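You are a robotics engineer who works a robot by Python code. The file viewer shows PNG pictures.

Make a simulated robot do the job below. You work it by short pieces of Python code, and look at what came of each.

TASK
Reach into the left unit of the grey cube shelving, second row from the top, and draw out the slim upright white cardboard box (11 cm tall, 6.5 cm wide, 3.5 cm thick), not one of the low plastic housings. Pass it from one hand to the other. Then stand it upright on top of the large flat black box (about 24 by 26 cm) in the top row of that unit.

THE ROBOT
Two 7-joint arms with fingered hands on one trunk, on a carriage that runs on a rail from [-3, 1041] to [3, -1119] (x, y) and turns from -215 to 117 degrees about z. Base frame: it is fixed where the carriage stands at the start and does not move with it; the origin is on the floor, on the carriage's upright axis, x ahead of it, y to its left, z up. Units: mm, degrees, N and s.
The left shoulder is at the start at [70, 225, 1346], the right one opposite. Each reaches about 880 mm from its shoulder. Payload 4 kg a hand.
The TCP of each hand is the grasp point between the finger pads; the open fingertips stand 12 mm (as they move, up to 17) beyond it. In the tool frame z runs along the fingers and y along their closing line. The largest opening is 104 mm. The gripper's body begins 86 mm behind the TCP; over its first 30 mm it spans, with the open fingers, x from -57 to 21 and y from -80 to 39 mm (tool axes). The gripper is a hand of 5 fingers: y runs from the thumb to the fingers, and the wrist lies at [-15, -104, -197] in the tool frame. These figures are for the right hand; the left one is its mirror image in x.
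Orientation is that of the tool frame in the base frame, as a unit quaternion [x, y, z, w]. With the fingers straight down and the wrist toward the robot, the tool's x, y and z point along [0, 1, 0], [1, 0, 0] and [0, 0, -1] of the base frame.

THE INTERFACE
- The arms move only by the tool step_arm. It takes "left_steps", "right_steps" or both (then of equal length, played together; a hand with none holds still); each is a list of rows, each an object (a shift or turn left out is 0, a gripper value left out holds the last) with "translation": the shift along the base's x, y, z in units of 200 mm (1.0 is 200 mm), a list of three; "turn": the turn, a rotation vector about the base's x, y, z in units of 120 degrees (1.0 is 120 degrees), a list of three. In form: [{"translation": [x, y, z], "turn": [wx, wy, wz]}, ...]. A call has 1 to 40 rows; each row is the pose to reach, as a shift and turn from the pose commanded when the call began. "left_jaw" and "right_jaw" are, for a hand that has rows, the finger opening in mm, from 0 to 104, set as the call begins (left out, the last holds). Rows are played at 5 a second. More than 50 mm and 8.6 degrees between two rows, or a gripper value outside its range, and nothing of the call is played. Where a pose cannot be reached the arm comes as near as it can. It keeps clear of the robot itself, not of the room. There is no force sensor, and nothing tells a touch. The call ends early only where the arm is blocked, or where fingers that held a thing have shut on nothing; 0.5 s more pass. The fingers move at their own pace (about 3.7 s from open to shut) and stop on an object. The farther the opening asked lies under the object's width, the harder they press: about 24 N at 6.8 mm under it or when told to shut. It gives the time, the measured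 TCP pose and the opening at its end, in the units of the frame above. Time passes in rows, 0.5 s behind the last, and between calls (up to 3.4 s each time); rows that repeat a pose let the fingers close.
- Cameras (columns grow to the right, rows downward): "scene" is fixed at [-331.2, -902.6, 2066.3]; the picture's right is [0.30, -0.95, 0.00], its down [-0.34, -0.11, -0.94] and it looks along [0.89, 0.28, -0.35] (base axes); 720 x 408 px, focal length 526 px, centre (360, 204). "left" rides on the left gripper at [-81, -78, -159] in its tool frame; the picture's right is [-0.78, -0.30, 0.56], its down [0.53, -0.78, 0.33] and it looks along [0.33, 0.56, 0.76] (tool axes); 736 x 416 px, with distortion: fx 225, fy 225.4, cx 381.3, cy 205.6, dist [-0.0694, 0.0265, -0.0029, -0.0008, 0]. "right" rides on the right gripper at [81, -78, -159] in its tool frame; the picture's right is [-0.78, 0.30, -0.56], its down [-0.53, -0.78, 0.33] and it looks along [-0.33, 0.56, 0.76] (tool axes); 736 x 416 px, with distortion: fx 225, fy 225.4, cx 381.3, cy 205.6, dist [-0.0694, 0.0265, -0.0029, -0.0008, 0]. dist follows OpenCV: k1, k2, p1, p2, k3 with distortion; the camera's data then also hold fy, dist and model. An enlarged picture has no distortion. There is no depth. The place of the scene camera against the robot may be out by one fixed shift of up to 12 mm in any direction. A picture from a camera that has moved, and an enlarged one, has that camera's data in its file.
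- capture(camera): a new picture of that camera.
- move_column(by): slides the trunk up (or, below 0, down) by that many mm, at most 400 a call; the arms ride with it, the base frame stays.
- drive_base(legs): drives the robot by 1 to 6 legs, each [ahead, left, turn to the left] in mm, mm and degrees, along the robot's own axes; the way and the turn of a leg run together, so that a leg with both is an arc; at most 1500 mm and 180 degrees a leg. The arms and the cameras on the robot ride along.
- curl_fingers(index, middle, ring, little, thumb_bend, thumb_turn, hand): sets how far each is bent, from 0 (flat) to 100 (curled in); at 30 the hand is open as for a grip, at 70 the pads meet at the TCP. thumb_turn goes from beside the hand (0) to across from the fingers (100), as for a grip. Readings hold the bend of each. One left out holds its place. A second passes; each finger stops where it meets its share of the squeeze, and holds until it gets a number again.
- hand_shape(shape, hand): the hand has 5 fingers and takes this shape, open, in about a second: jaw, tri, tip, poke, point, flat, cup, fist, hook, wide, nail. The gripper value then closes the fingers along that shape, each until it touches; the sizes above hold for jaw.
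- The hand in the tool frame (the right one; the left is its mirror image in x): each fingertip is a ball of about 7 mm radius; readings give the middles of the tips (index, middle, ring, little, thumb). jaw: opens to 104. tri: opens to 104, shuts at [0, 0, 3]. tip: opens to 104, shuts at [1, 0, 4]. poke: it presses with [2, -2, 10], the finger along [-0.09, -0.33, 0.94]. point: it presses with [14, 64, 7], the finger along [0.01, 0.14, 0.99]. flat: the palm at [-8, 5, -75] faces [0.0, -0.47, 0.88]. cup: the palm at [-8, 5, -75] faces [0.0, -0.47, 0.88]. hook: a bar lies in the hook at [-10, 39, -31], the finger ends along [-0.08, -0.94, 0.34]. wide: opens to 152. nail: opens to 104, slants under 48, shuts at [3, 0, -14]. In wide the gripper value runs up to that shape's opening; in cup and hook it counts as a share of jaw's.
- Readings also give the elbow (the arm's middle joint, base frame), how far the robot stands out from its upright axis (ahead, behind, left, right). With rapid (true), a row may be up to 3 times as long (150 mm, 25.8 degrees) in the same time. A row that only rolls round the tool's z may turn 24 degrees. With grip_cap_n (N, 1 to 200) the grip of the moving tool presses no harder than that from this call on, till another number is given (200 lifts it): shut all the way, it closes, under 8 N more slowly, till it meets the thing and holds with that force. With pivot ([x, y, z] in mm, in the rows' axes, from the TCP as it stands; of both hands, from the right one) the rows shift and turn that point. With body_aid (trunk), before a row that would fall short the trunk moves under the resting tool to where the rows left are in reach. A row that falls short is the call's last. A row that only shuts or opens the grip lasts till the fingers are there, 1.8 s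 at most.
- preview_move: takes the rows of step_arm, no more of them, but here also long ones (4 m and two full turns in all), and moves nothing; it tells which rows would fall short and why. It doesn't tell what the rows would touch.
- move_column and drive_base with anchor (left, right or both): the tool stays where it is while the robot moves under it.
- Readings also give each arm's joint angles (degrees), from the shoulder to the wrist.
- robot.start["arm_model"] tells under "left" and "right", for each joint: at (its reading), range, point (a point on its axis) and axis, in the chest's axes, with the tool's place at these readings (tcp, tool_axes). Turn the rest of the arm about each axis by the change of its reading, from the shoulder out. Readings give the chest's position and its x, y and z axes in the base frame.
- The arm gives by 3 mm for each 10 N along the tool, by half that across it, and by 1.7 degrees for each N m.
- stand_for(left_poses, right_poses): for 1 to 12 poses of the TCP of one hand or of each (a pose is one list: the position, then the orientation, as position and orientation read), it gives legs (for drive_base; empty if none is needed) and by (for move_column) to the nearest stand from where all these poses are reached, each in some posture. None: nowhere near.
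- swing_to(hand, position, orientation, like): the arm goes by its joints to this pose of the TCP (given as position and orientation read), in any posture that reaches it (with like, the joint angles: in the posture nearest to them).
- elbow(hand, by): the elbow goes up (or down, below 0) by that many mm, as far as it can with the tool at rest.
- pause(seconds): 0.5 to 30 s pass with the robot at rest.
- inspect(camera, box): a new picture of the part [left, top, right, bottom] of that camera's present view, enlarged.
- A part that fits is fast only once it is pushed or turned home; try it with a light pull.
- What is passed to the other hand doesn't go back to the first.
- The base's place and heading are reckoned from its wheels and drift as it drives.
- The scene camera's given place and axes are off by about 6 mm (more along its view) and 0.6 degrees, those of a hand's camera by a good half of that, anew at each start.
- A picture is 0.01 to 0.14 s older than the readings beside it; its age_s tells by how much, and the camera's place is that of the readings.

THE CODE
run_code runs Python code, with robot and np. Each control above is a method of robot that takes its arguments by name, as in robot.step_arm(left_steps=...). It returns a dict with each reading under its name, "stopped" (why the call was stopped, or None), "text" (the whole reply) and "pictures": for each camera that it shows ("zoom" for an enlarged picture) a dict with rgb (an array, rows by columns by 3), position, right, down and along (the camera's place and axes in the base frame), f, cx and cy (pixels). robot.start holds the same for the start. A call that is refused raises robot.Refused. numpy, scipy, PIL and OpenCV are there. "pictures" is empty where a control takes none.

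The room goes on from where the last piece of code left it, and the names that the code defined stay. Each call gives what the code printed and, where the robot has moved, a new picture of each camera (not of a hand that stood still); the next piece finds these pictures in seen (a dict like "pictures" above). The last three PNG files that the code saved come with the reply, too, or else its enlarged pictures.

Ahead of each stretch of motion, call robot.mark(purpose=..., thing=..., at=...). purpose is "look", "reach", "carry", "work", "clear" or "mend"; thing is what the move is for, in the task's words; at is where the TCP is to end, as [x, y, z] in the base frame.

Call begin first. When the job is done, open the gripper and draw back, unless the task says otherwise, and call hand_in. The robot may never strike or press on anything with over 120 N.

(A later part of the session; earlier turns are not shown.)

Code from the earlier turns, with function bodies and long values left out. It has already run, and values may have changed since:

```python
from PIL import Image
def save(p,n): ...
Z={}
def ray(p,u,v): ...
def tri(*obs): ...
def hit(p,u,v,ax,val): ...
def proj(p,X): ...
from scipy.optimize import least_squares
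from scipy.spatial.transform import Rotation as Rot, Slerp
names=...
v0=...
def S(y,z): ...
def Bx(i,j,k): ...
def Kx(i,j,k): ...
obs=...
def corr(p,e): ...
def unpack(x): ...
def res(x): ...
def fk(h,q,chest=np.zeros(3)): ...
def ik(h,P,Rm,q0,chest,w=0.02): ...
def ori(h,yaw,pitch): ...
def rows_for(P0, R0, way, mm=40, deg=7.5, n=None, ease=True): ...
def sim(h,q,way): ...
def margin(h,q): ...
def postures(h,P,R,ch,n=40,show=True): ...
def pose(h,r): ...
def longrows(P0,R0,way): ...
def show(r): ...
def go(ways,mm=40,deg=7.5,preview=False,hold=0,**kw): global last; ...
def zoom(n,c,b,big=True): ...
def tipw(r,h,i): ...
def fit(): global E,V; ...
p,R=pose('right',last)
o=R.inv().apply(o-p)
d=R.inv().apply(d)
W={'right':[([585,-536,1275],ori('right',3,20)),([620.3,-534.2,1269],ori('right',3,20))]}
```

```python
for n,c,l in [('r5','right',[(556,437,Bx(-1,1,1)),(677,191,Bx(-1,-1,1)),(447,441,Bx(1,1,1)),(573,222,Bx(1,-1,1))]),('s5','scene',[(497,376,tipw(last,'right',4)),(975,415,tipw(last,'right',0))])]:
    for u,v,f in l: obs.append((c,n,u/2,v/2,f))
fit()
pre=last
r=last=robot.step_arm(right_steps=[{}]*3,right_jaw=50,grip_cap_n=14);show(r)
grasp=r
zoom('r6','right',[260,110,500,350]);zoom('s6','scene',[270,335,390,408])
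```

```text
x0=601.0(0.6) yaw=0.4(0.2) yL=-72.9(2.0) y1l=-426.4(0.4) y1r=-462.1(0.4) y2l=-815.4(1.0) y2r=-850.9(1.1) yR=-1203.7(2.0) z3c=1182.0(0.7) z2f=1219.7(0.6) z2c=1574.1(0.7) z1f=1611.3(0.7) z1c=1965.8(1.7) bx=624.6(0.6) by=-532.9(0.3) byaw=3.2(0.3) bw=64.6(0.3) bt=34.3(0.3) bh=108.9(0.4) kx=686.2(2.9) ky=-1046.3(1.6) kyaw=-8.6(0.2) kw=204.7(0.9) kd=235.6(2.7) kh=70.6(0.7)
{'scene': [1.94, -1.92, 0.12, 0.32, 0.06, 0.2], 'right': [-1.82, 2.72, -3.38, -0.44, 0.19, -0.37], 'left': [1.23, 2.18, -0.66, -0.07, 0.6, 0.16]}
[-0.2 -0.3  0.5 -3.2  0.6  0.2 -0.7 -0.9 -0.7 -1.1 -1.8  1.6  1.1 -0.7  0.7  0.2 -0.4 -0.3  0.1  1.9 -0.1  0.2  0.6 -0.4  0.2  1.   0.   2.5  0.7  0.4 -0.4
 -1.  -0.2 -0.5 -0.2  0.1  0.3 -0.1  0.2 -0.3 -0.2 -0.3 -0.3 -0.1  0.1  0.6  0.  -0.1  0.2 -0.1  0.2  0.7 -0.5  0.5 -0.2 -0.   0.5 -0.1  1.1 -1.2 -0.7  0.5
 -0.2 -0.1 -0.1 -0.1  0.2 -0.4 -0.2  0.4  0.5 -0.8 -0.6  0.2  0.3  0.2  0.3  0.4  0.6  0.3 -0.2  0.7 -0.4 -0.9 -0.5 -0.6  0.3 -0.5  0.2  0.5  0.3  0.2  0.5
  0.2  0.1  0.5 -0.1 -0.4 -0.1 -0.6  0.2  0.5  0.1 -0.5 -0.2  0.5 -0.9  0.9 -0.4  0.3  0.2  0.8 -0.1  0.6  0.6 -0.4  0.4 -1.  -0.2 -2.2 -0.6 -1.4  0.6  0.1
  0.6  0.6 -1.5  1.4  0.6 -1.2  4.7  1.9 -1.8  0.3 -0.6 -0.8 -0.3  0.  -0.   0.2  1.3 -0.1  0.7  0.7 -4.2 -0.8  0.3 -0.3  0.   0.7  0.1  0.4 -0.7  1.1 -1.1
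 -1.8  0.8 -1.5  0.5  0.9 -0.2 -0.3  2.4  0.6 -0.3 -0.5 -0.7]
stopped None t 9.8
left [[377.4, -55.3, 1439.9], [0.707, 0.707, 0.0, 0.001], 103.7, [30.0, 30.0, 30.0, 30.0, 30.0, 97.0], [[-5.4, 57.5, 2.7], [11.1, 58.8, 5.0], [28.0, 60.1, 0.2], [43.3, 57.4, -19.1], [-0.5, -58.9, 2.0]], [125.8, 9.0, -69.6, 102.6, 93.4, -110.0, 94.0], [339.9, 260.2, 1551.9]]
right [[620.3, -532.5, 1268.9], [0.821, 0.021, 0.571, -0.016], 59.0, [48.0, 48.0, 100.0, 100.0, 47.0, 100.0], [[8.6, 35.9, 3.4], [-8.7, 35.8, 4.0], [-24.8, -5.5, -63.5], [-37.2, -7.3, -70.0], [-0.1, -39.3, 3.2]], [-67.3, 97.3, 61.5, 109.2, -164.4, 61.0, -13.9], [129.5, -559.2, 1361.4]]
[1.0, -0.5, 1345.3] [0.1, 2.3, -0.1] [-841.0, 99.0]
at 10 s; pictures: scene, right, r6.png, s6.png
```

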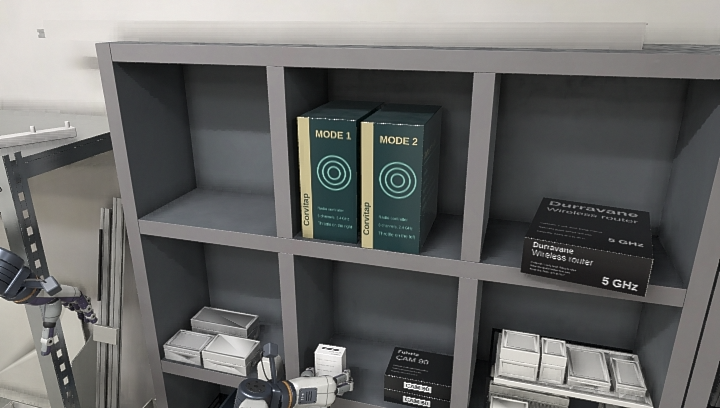

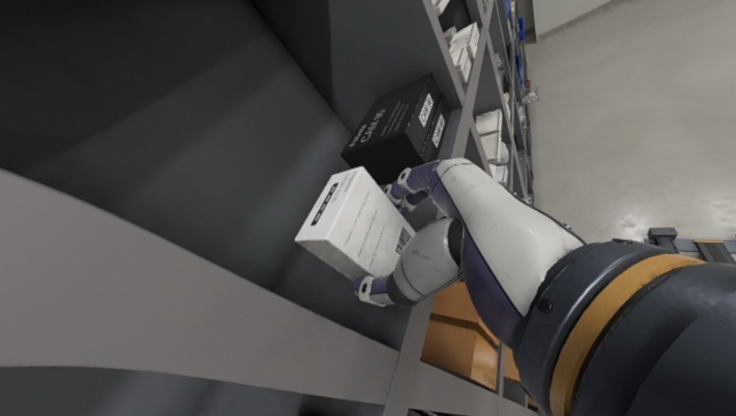

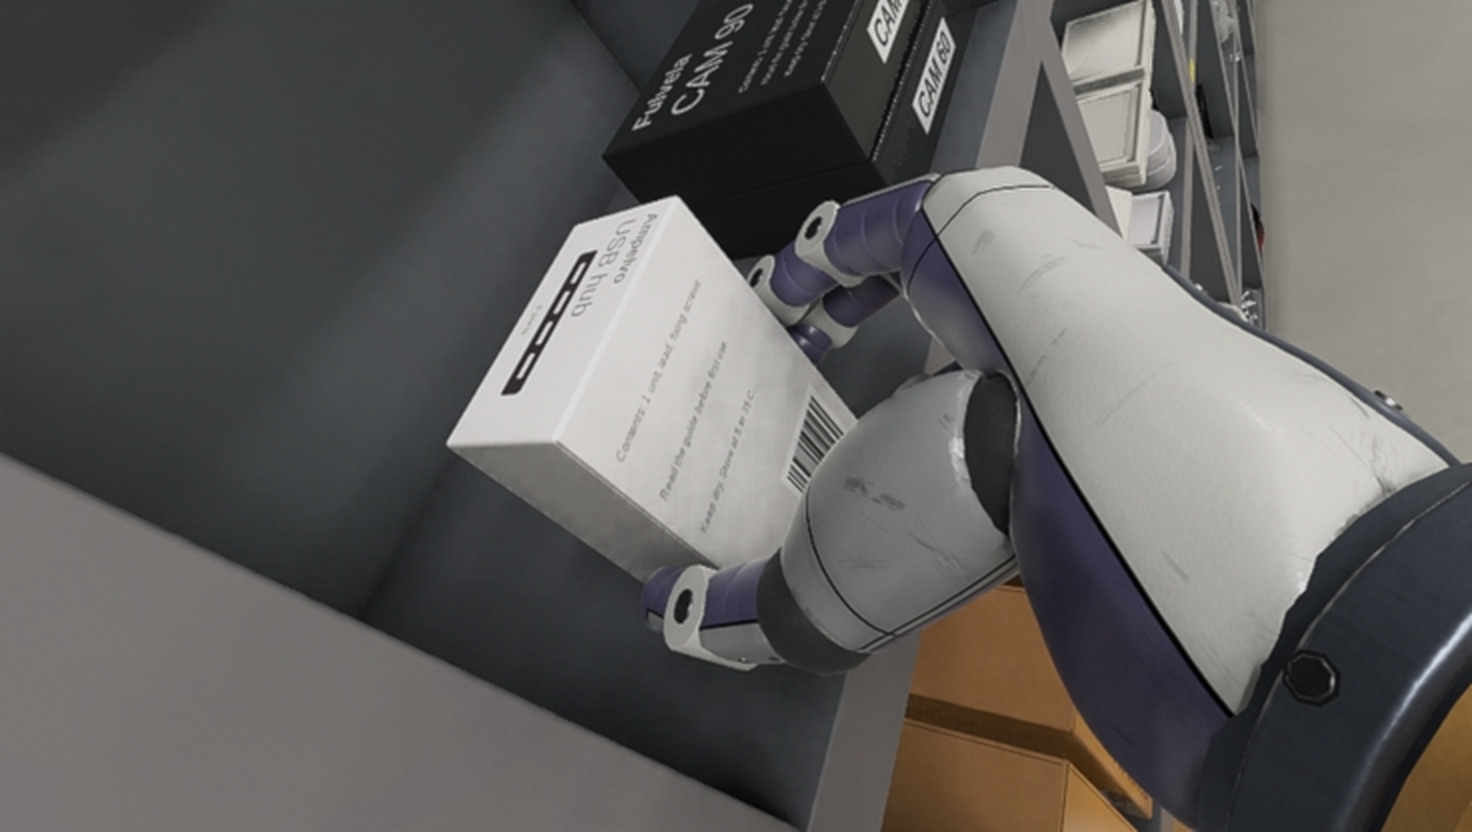

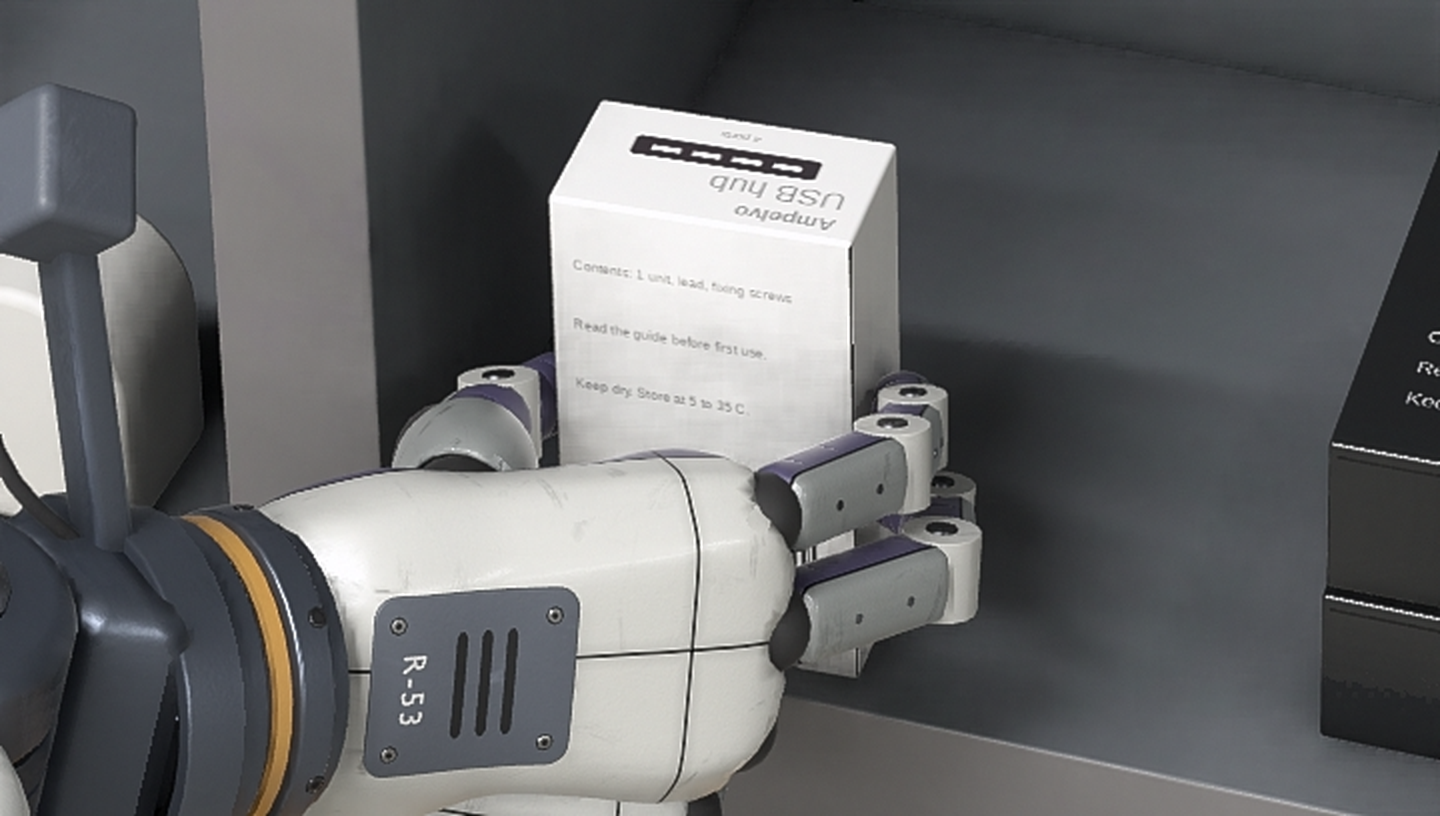

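```python
pg,Rg=pose('right',grasp)
BinR=(Rg.inv().apply(np.array([V['bx'],V['by']+1,V['z2f']])-pg),Rg.inv()*Rot.from_euler('z',V['byaw']+.5,degrees=True))
W={'right':[([616,-534.5,1284],ori('right',3,20)),([535,-533,1310],ori('right',3,20)),([430,-230,1480],ori('right',90,20))],
   'left':[([428,-140,1524],ori('left',-90,10))]}
if go(W,mm=32,deg=6,preview=True):
    robot.mark(purpose='carry',thing='slim upright white cardboard box',at=[430,-230,1480])
    r=go(W,mm=32,deg=6)
    zoom('r7','right',[260,110,500,350]);zoom('l7','left',[300,130,520,330]);zoom('s7','scene',[70,240,250,360])
```

```text
21 every row is in reach
left fingertips at the last pose, as now bent (base frame): [[486.0, -144.0, 1529.0], [487.0, -142.0, 1513.0], [488.0, -135.0, 1497.0], [485.0, -114.0, 1485.0], [369.0, -142.0, 1524.0]]
right fingertips at the last pose, as now bent (base frame): [[466.0, -223.0, 1486.0], [466.0, -229.0, 1470.0], [424.0, -299.0, 1478.0], [423.0, -308.0, 1469.0], [391.0, -227.0, 1479.0]]
stopped None t 14.6
left [[427.0, -140.4, 1524.8], [0.543, 0.541, -0.454, 0.454], 103.7, [30.0, 30.0, 30.0, 30.0, 30.0, 97.0], [[-5.4, 57.5, 2.7], [11.1, 58.8, 5.0], [28.0, 60.1, 0.2], [43.3, 57.4, -19.1], [-0.5, -58.9, 2.0]], [97.5, 21.8, -57.9, 120.4, 50.9, -61.9, 139.5], [389.8, 335.2, 1398.2]]
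right [[429.3, -230.2, 1480.4], [0.578, 0.579, 0.407, -0.406], 59.0, [48.0, 48.0, 100.0, 100.0, 47.0, 100.0], [[8.5, 34.8, 3.3], [-8.7, 35.8, 4.0], [-25.2, -5.0, -65.8], [-37.1, -5.0, -71.4], [-0.1, -39.3, 3.2]], [-33.6, 91.8, 69.6, 118.6, -49.1, 48.2, -120.5], [95.2, -566.1, 1365.8]]
[0.8, -0.8, 1345.1] [0.1, 2.3, -0.1] [-841.0, 99.0]
right err [-0.7 -0.2  0.4] [ 0.2 -0.1  0. ]
left err [-1.  -0.4  0.8] [ 0.1 -0.1 -0.1]
at 15 s; pictures: scene, right, left, r7.png, l7.png, s7.png
```

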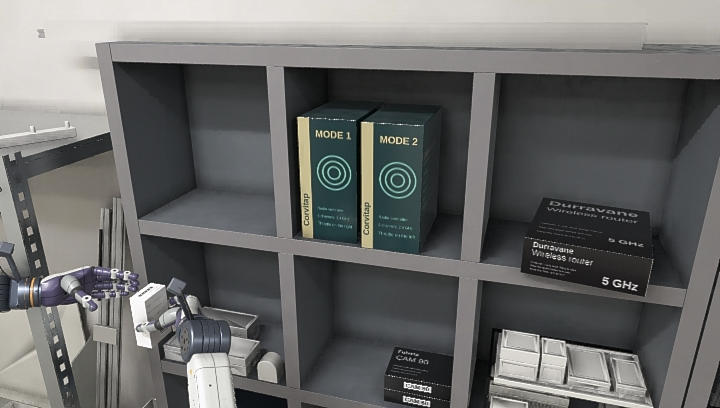

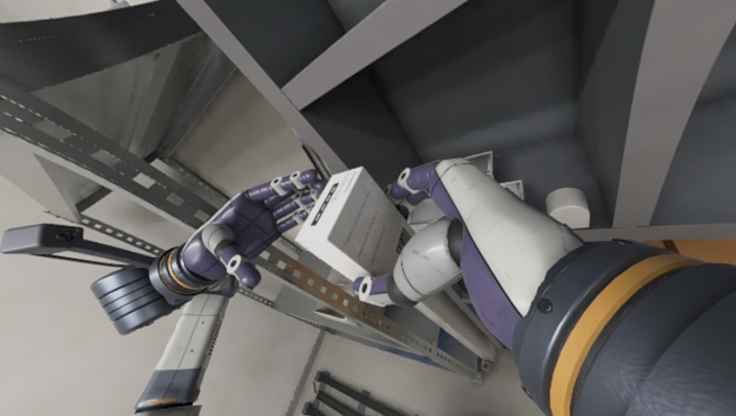

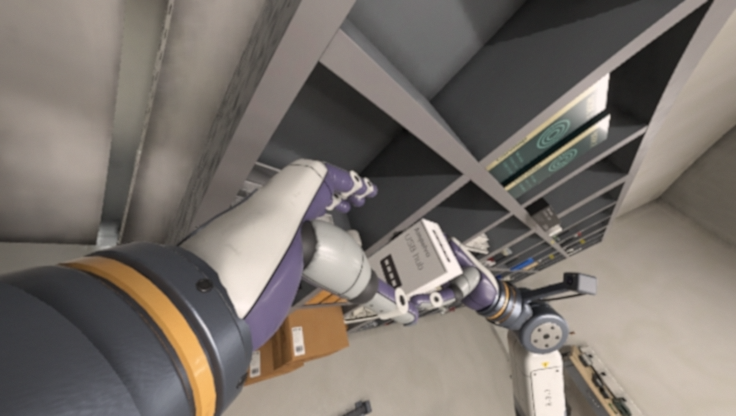

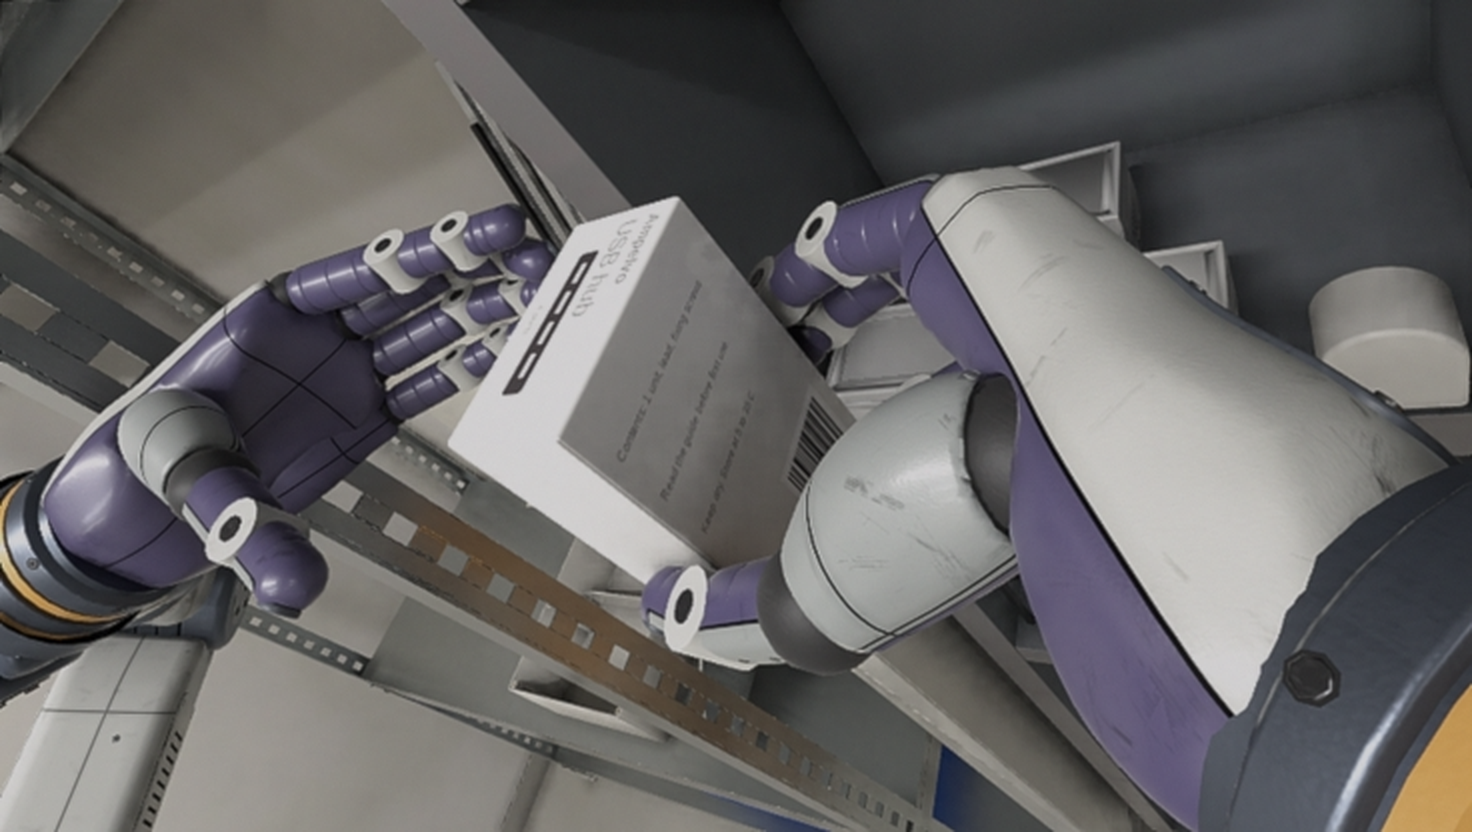

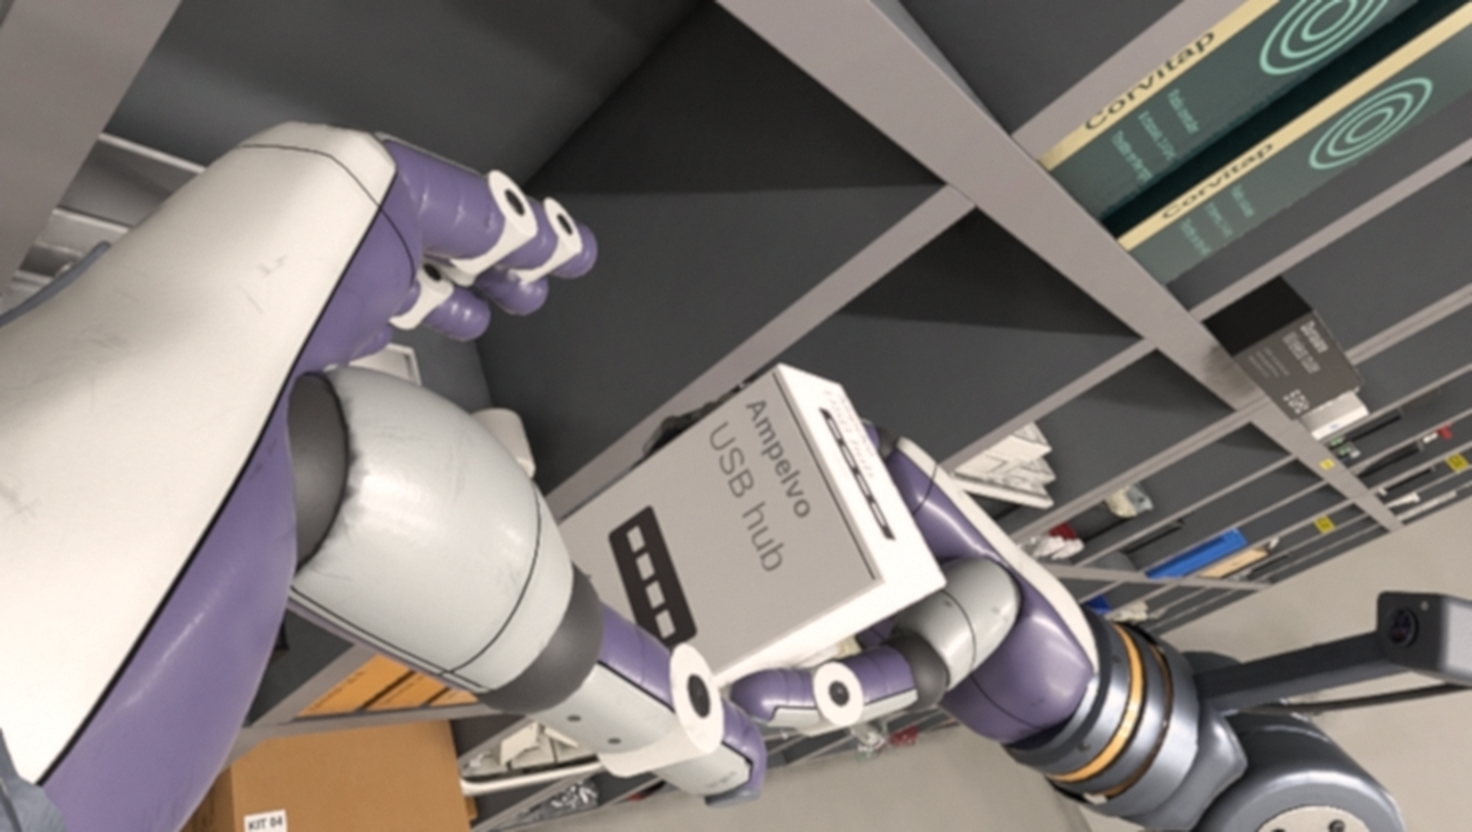

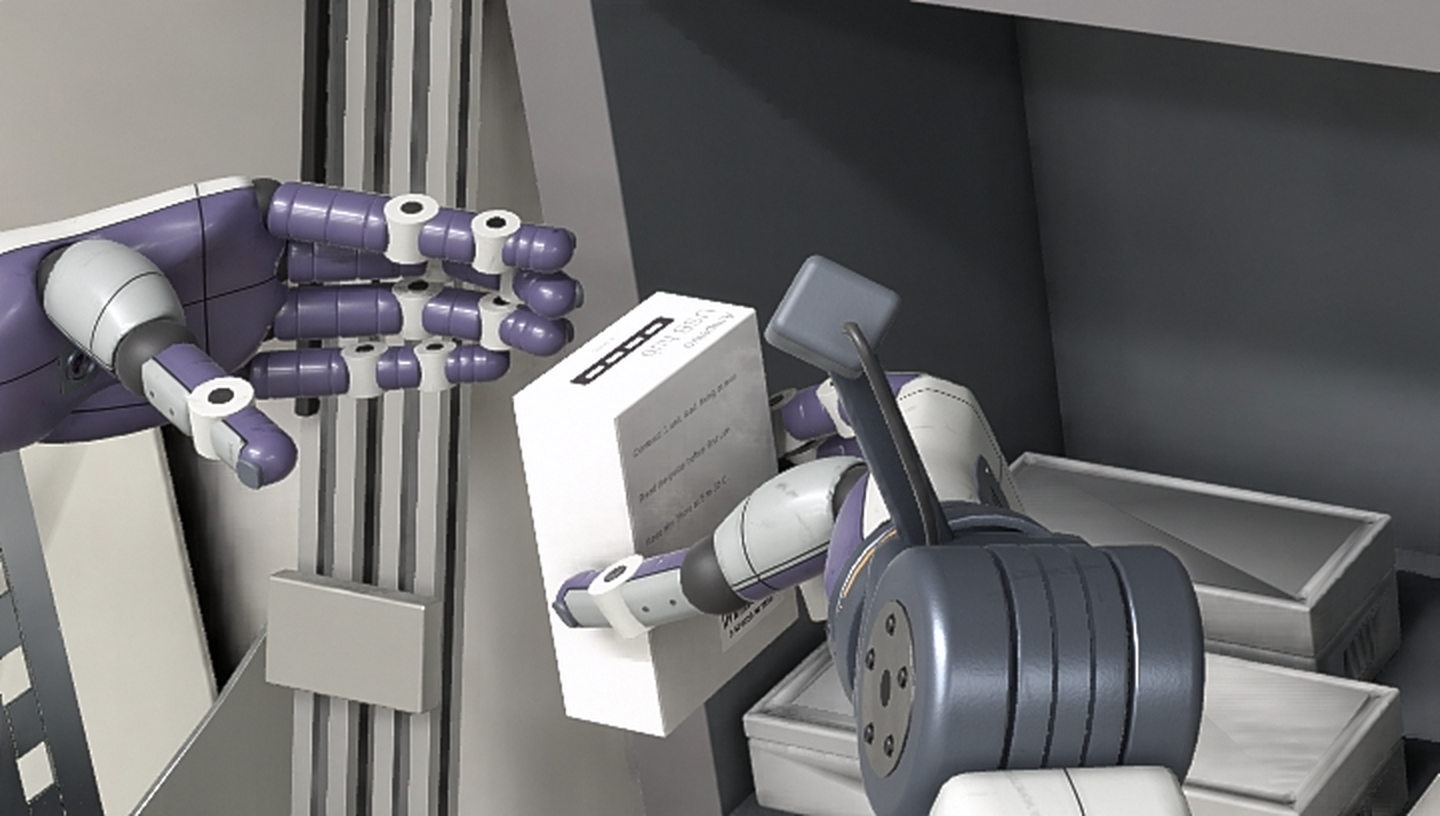

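```python
p,R=pose('right',last);Bp=p+R.apply(BinR[0]);BR=R*BinR[1];print(Bp,BR.as_euler('xyz',degrees=True))
def corner(Bp,BR,k): return Bp+BR.apply([k[0]*V['bt']/2,k[1]*V['bw']/2,k[2]*V['bh']])
def fitbox(ol,Bp,BR):
    def f(x):
        P=Bp+x[:3];R=Rot.from_rotvec(np.radians(x[3:]))*BR
        return np.concatenate([proj(corr(Z[n],E[c]),corner(P,R,k))-[u/2,v/2] for c,n,u,v,k in ol])
    s=least_squares(f,np.zeros(6));P=Bp+s.x[:3];R=Rot.from_rotvec(np.radians(s.x[3:]))*BR
    print('box',P,R.as_euler('xyz',degrees=True),'top',corner(P,R,(0,0,1)),'res',s.fun);return P,R
oS=[('scene','s7',513,398,(1,1,1)),('scene','s7',615,418,(-1,1,1)),('scene','s7',658,291,(1,-1,1)),('scene','s7',755,308,(-1,-1,1)),('scene','s7',566,714,(1,1,0)),('scene','s7',665,737,(-1,1,0))]
oL=[('left','l7',778,363,(1,-1,1)),('left','l7',836,384,(-1,-1,1)),('left','l7',947,583,(-1,1,1)),('left','l7',883,580,(1,1,1))]
oR=[('right','r7',557,441,(-1,1,1)),('right','r7',678,195,(-1,-1,1)),('right','r7',447,444,(1,1,1)),('right','r7',574,225,(1,-1,1))]
for c,n,u,v,k in oS+oL+oR: print(c,k,2*proj(corr(Z[n],E[c]),corner(Bp,BR,k))-[u,v])
fitbox(oS+oL+oR,Bp,BR)
```

```text
[ 429.1 -225.4 1431.3] [-0.3 -0.5 90.7]
scene (1, 1, 1) [18.4 -7.1]
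scene (-1, 1, 1) [17.9 -8.6]
scene (1, -1, 1) [16.9 -6.1]
scene (-1, -1, 1) [17.2 -6.5]
scene (1, 1, 0) [19.6 -4.6]
scene (-1, 1, 0) [18.9 -7. ]
left (1, -1, 1) [ 2.2 -2.9]
left (-1, -1, 1) [ 4.4 -2.7]
left (-1, 1, 1) [ 2.5 -1.4]
left (1, 1, 1) [ 8.9 -0.3]
right (-1, 1, 1) [  5.5 -15. ]
right (-1, -1, 1) [  4. -12.]
right (1, 1, 1) [  5.2 -10. ]
right (1, -1, 1) [ 5.9 -9.8]
box [ 427.4 -220.1 1429.9] [-0.2 -1.6 90.5] top [ 427.1 -223.1 1538.7] res [ 2.8 -1.5  2.4 -1.2  2.8 -1.   2.9 -0.1  0.7 -0.9  0.2 -1.1 -2.5  0.8 -1.5  1.5 -2.6  3.5  0.8  3.7 -2.1 -0.8 -2.1  0.8 -1.9 -0.3 -0.8 -0. ]
at 15 s; pictures: none, as the robot has not moved
```

```python
W={'left':[([429,-220.2,1519.5],ori('left',-90,10))]}
robot.mark(purpose='reach',thing='slim upright white cardboard box, to pass it to the left hand',at=[429,-220,1520])
r=robot.hand_shape(shape='tri',hand='left')
if go(W,mm=18,preview=True):
    r=go(W,mm=18,left_jaw=90)
    zoom('r8','right',[260,110,500,350]);zoom('l8','left',[300,130,520,330]);zoom('s8','scene',[70,240,250,360])
```

```text
7 every row is in reach
left fingertips at the last pose, as now bent (base frame): [[487.0, -224.0, 1528.0], [488.0, -222.0, 1510.0], [421.0, -166.0, 1504.0], [421.0, -158.0, 1493.0], [370.0, -222.0, 1519.0]]
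stopped None t 17.4
left [[429.9, -219.8, 1518.7], [0.544, 0.541, -0.454, 0.454], 89.0, [35.0, 35.0, 95.0, 96.0, 36.0, 98.0], [[-9.1, 51.6, 3.7], [9.0, 51.3, 4.1], [24.8, -6.8, -55.9], [35.7, -8.2, -62.5], [0.1, -52.6, 3.7]], [99.1, 8.9, -62.5, 111.6, 42.7, -63.1, 143.3], [403.1, 261.1, 1411.4]]
right [[429.4, -229.7, 1480.0], [0.58, 0.578, 0.406, -0.406], 57.4, [48.0, 48.0, 100.0, 100.0, 48.0, 100.0], [[8.7, 34.8, 4.0], [-9.0, 35.8, 3.4], [-25.2, -5.0, -65.8], [-37.1, -5.0, -71.4], [-0.1, -39.3, 3.2]], [-33.6, 91.8, 69.6, 118.7, -49.4, 48.4, -120.3], [95.2, -566.1, 1365.8]]
[1.1, -0.4, 1345.4] [0.1, 2.3, -0.1] [-841.0, 99.0]
left err [ 0.9  0.4 -0.8] [ 0.2 -0.2 -0.2]
at 17 s; pictures: scene, left, r8.png, l8.png, s8.png
```

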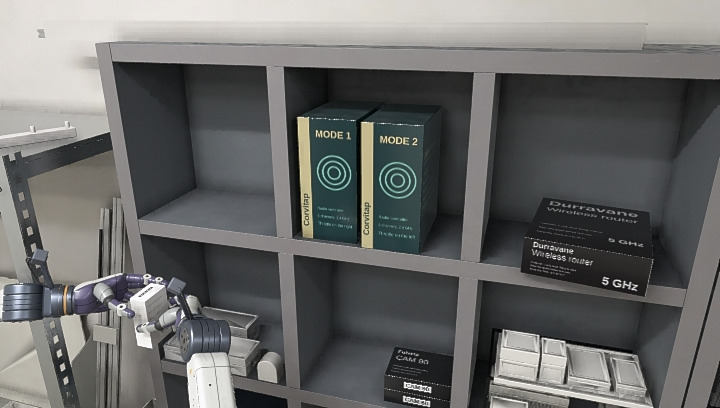

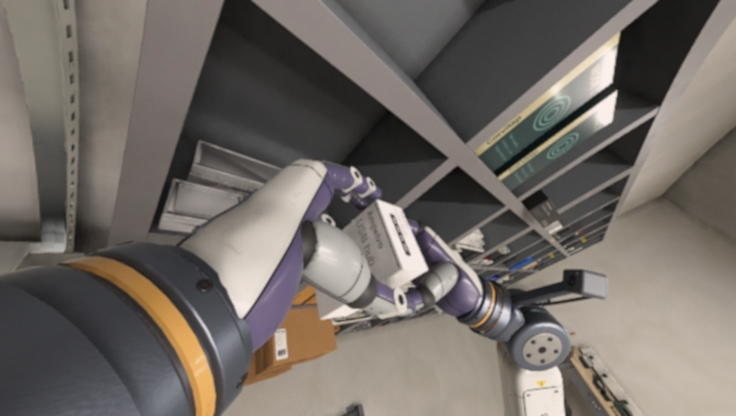

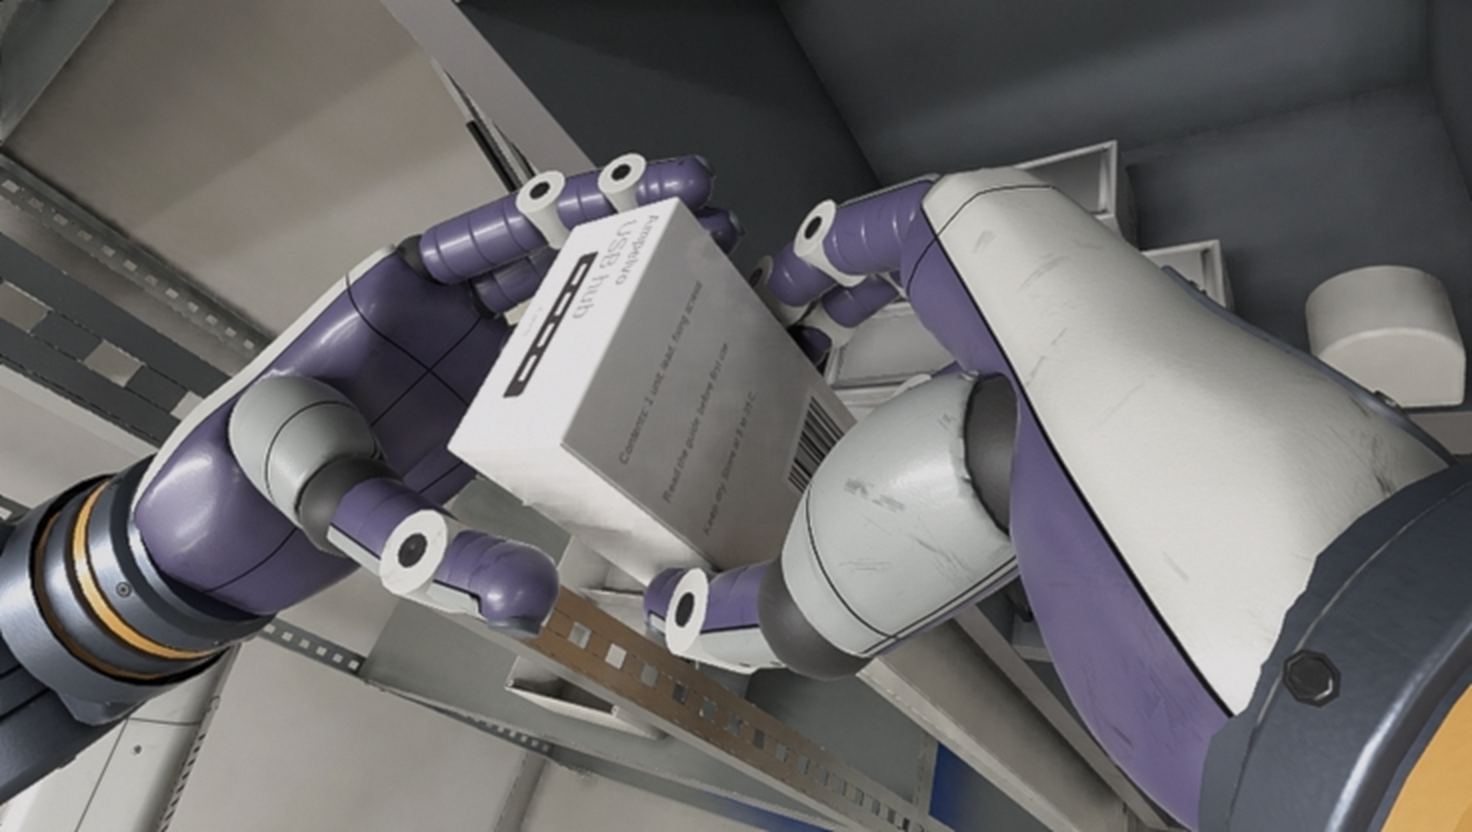

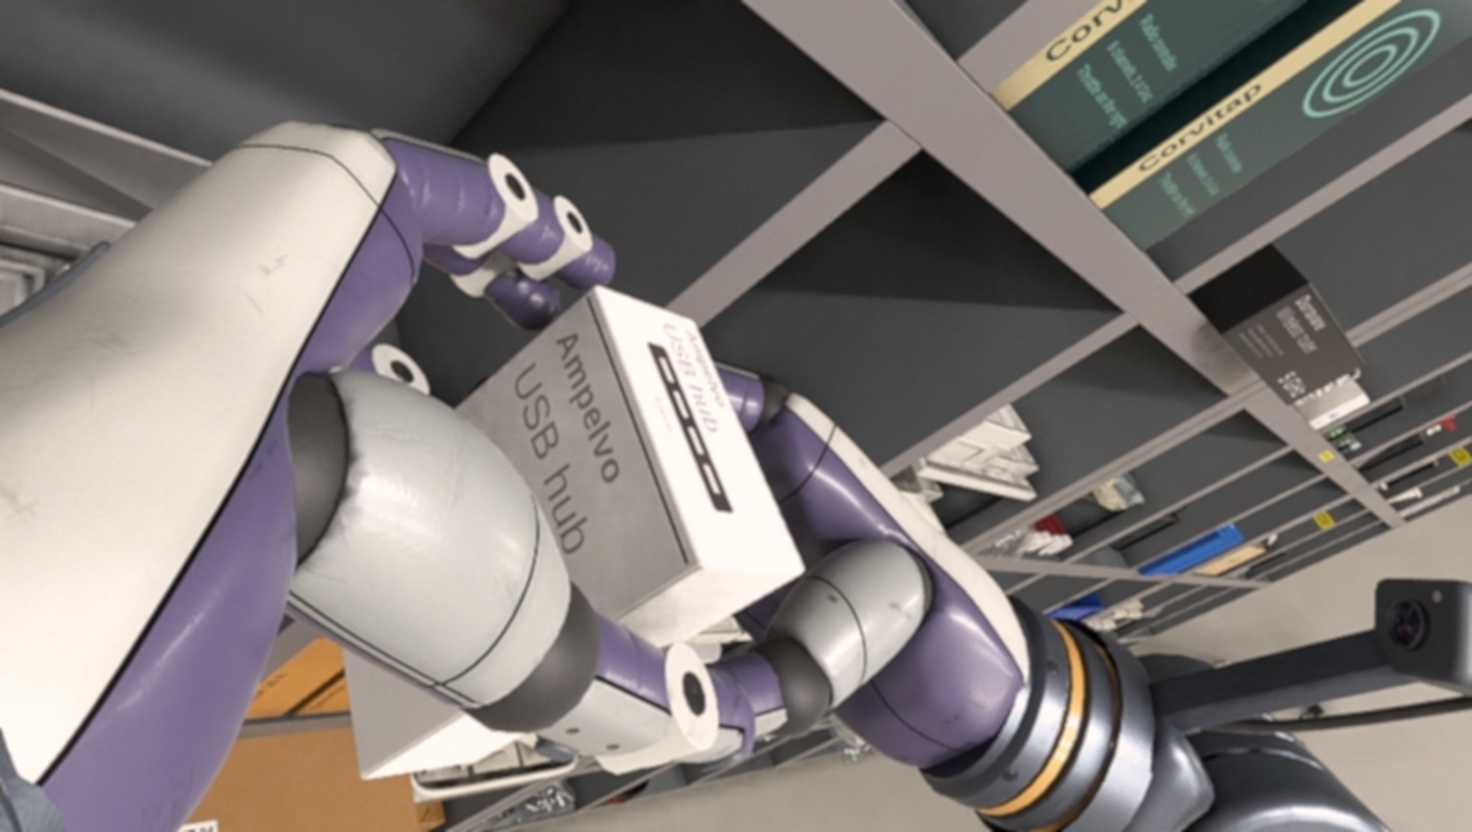

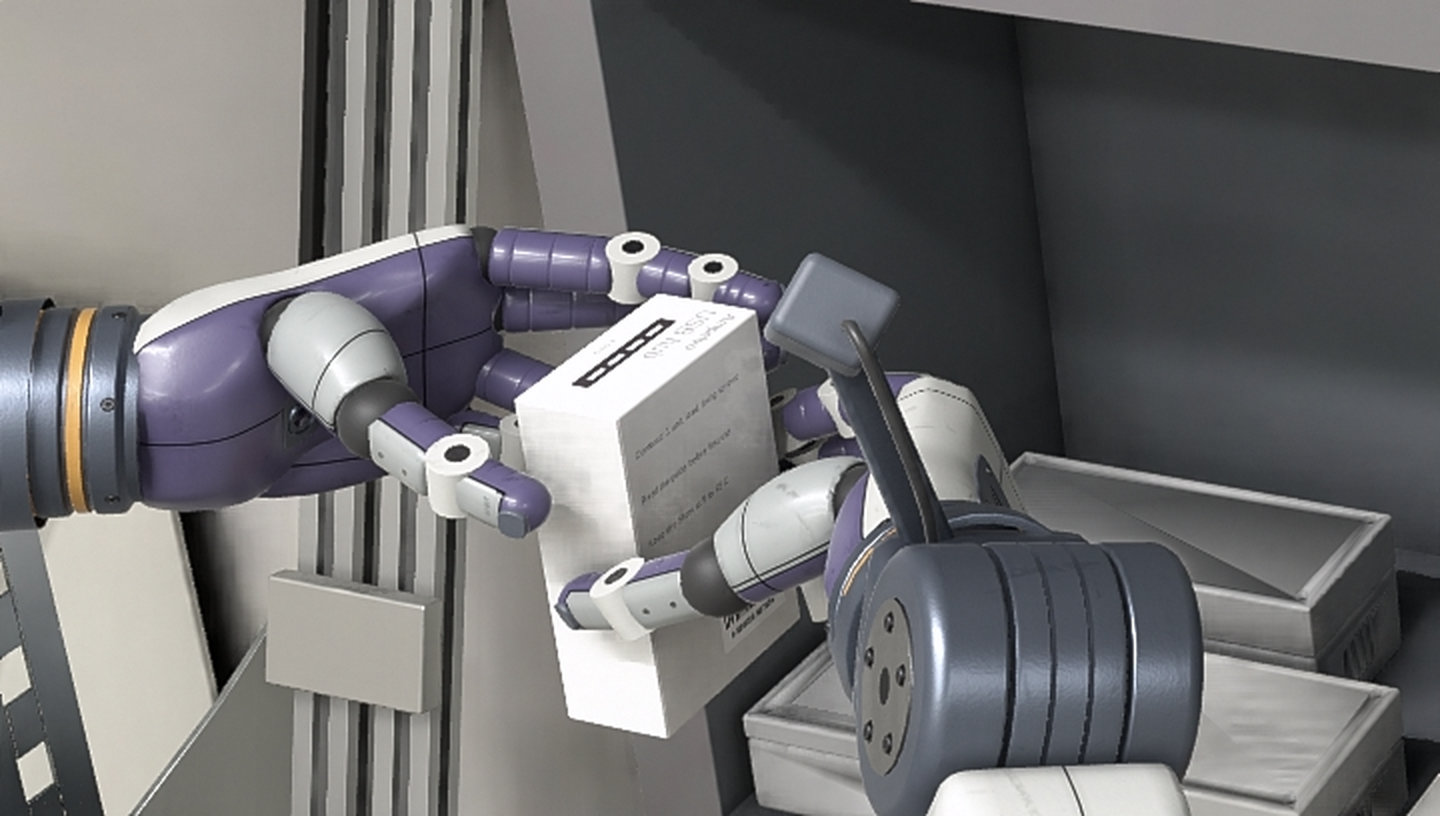

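```python
r=last=robot.step_arm(left_steps=[{}]*3,left_jaw=50,grip_cap_n=14);show(r)
grasp2=r
zoom('r9','right',[260,110,500,350]);zoom('l9','left',[300,130,520,330]);zoom('s9','scene',[70,240,250,360])
```

```text
stopped None t 18.9
left [[429.4, -219.8, 1519.0], [0.544, 0.54, -0.455, 0.454], 57.8, [47.0, 48.0, 100.0, 100.0, 49.0, 99.0], [[-7.1, 36.7, 3.3], [9.1, 37.2, 4.7], [24.7, -7.3, -61.8], [36.6, -6.9, -68.2], [-0.2, -37.5, 3.3]], [99.1, 8.9, -62.5, 111.7, 42.7, -63.1, 143.3], [403.1, 261.1, 1411.4]]
right [[429.8, -229.2, 1479.5], [0.58, 0.578, 0.405, -0.406], 57.0, [48.0, 48.0, 100.0, 100.0, 48.0, 99.0], [[8.7, 34.8, 4.0], [-9.0, 35.8, 3.4], [-25.2, -5.0, -65.8], [-37.1, -5.0, -71.4], [-0.1, -39.3, 3.2]], [-33.6, 91.9, 69.6, 118.6, -49.3, 48.4, -120.2], [95.2, -566.1, 1365.8]]
[1.0, -0.5, 1345.4] [0.1, 2.3, -0.1] [-841.0, 99.0]
at 19 s; pictures: scene, left, r9.png, l9.png, s9.png
```

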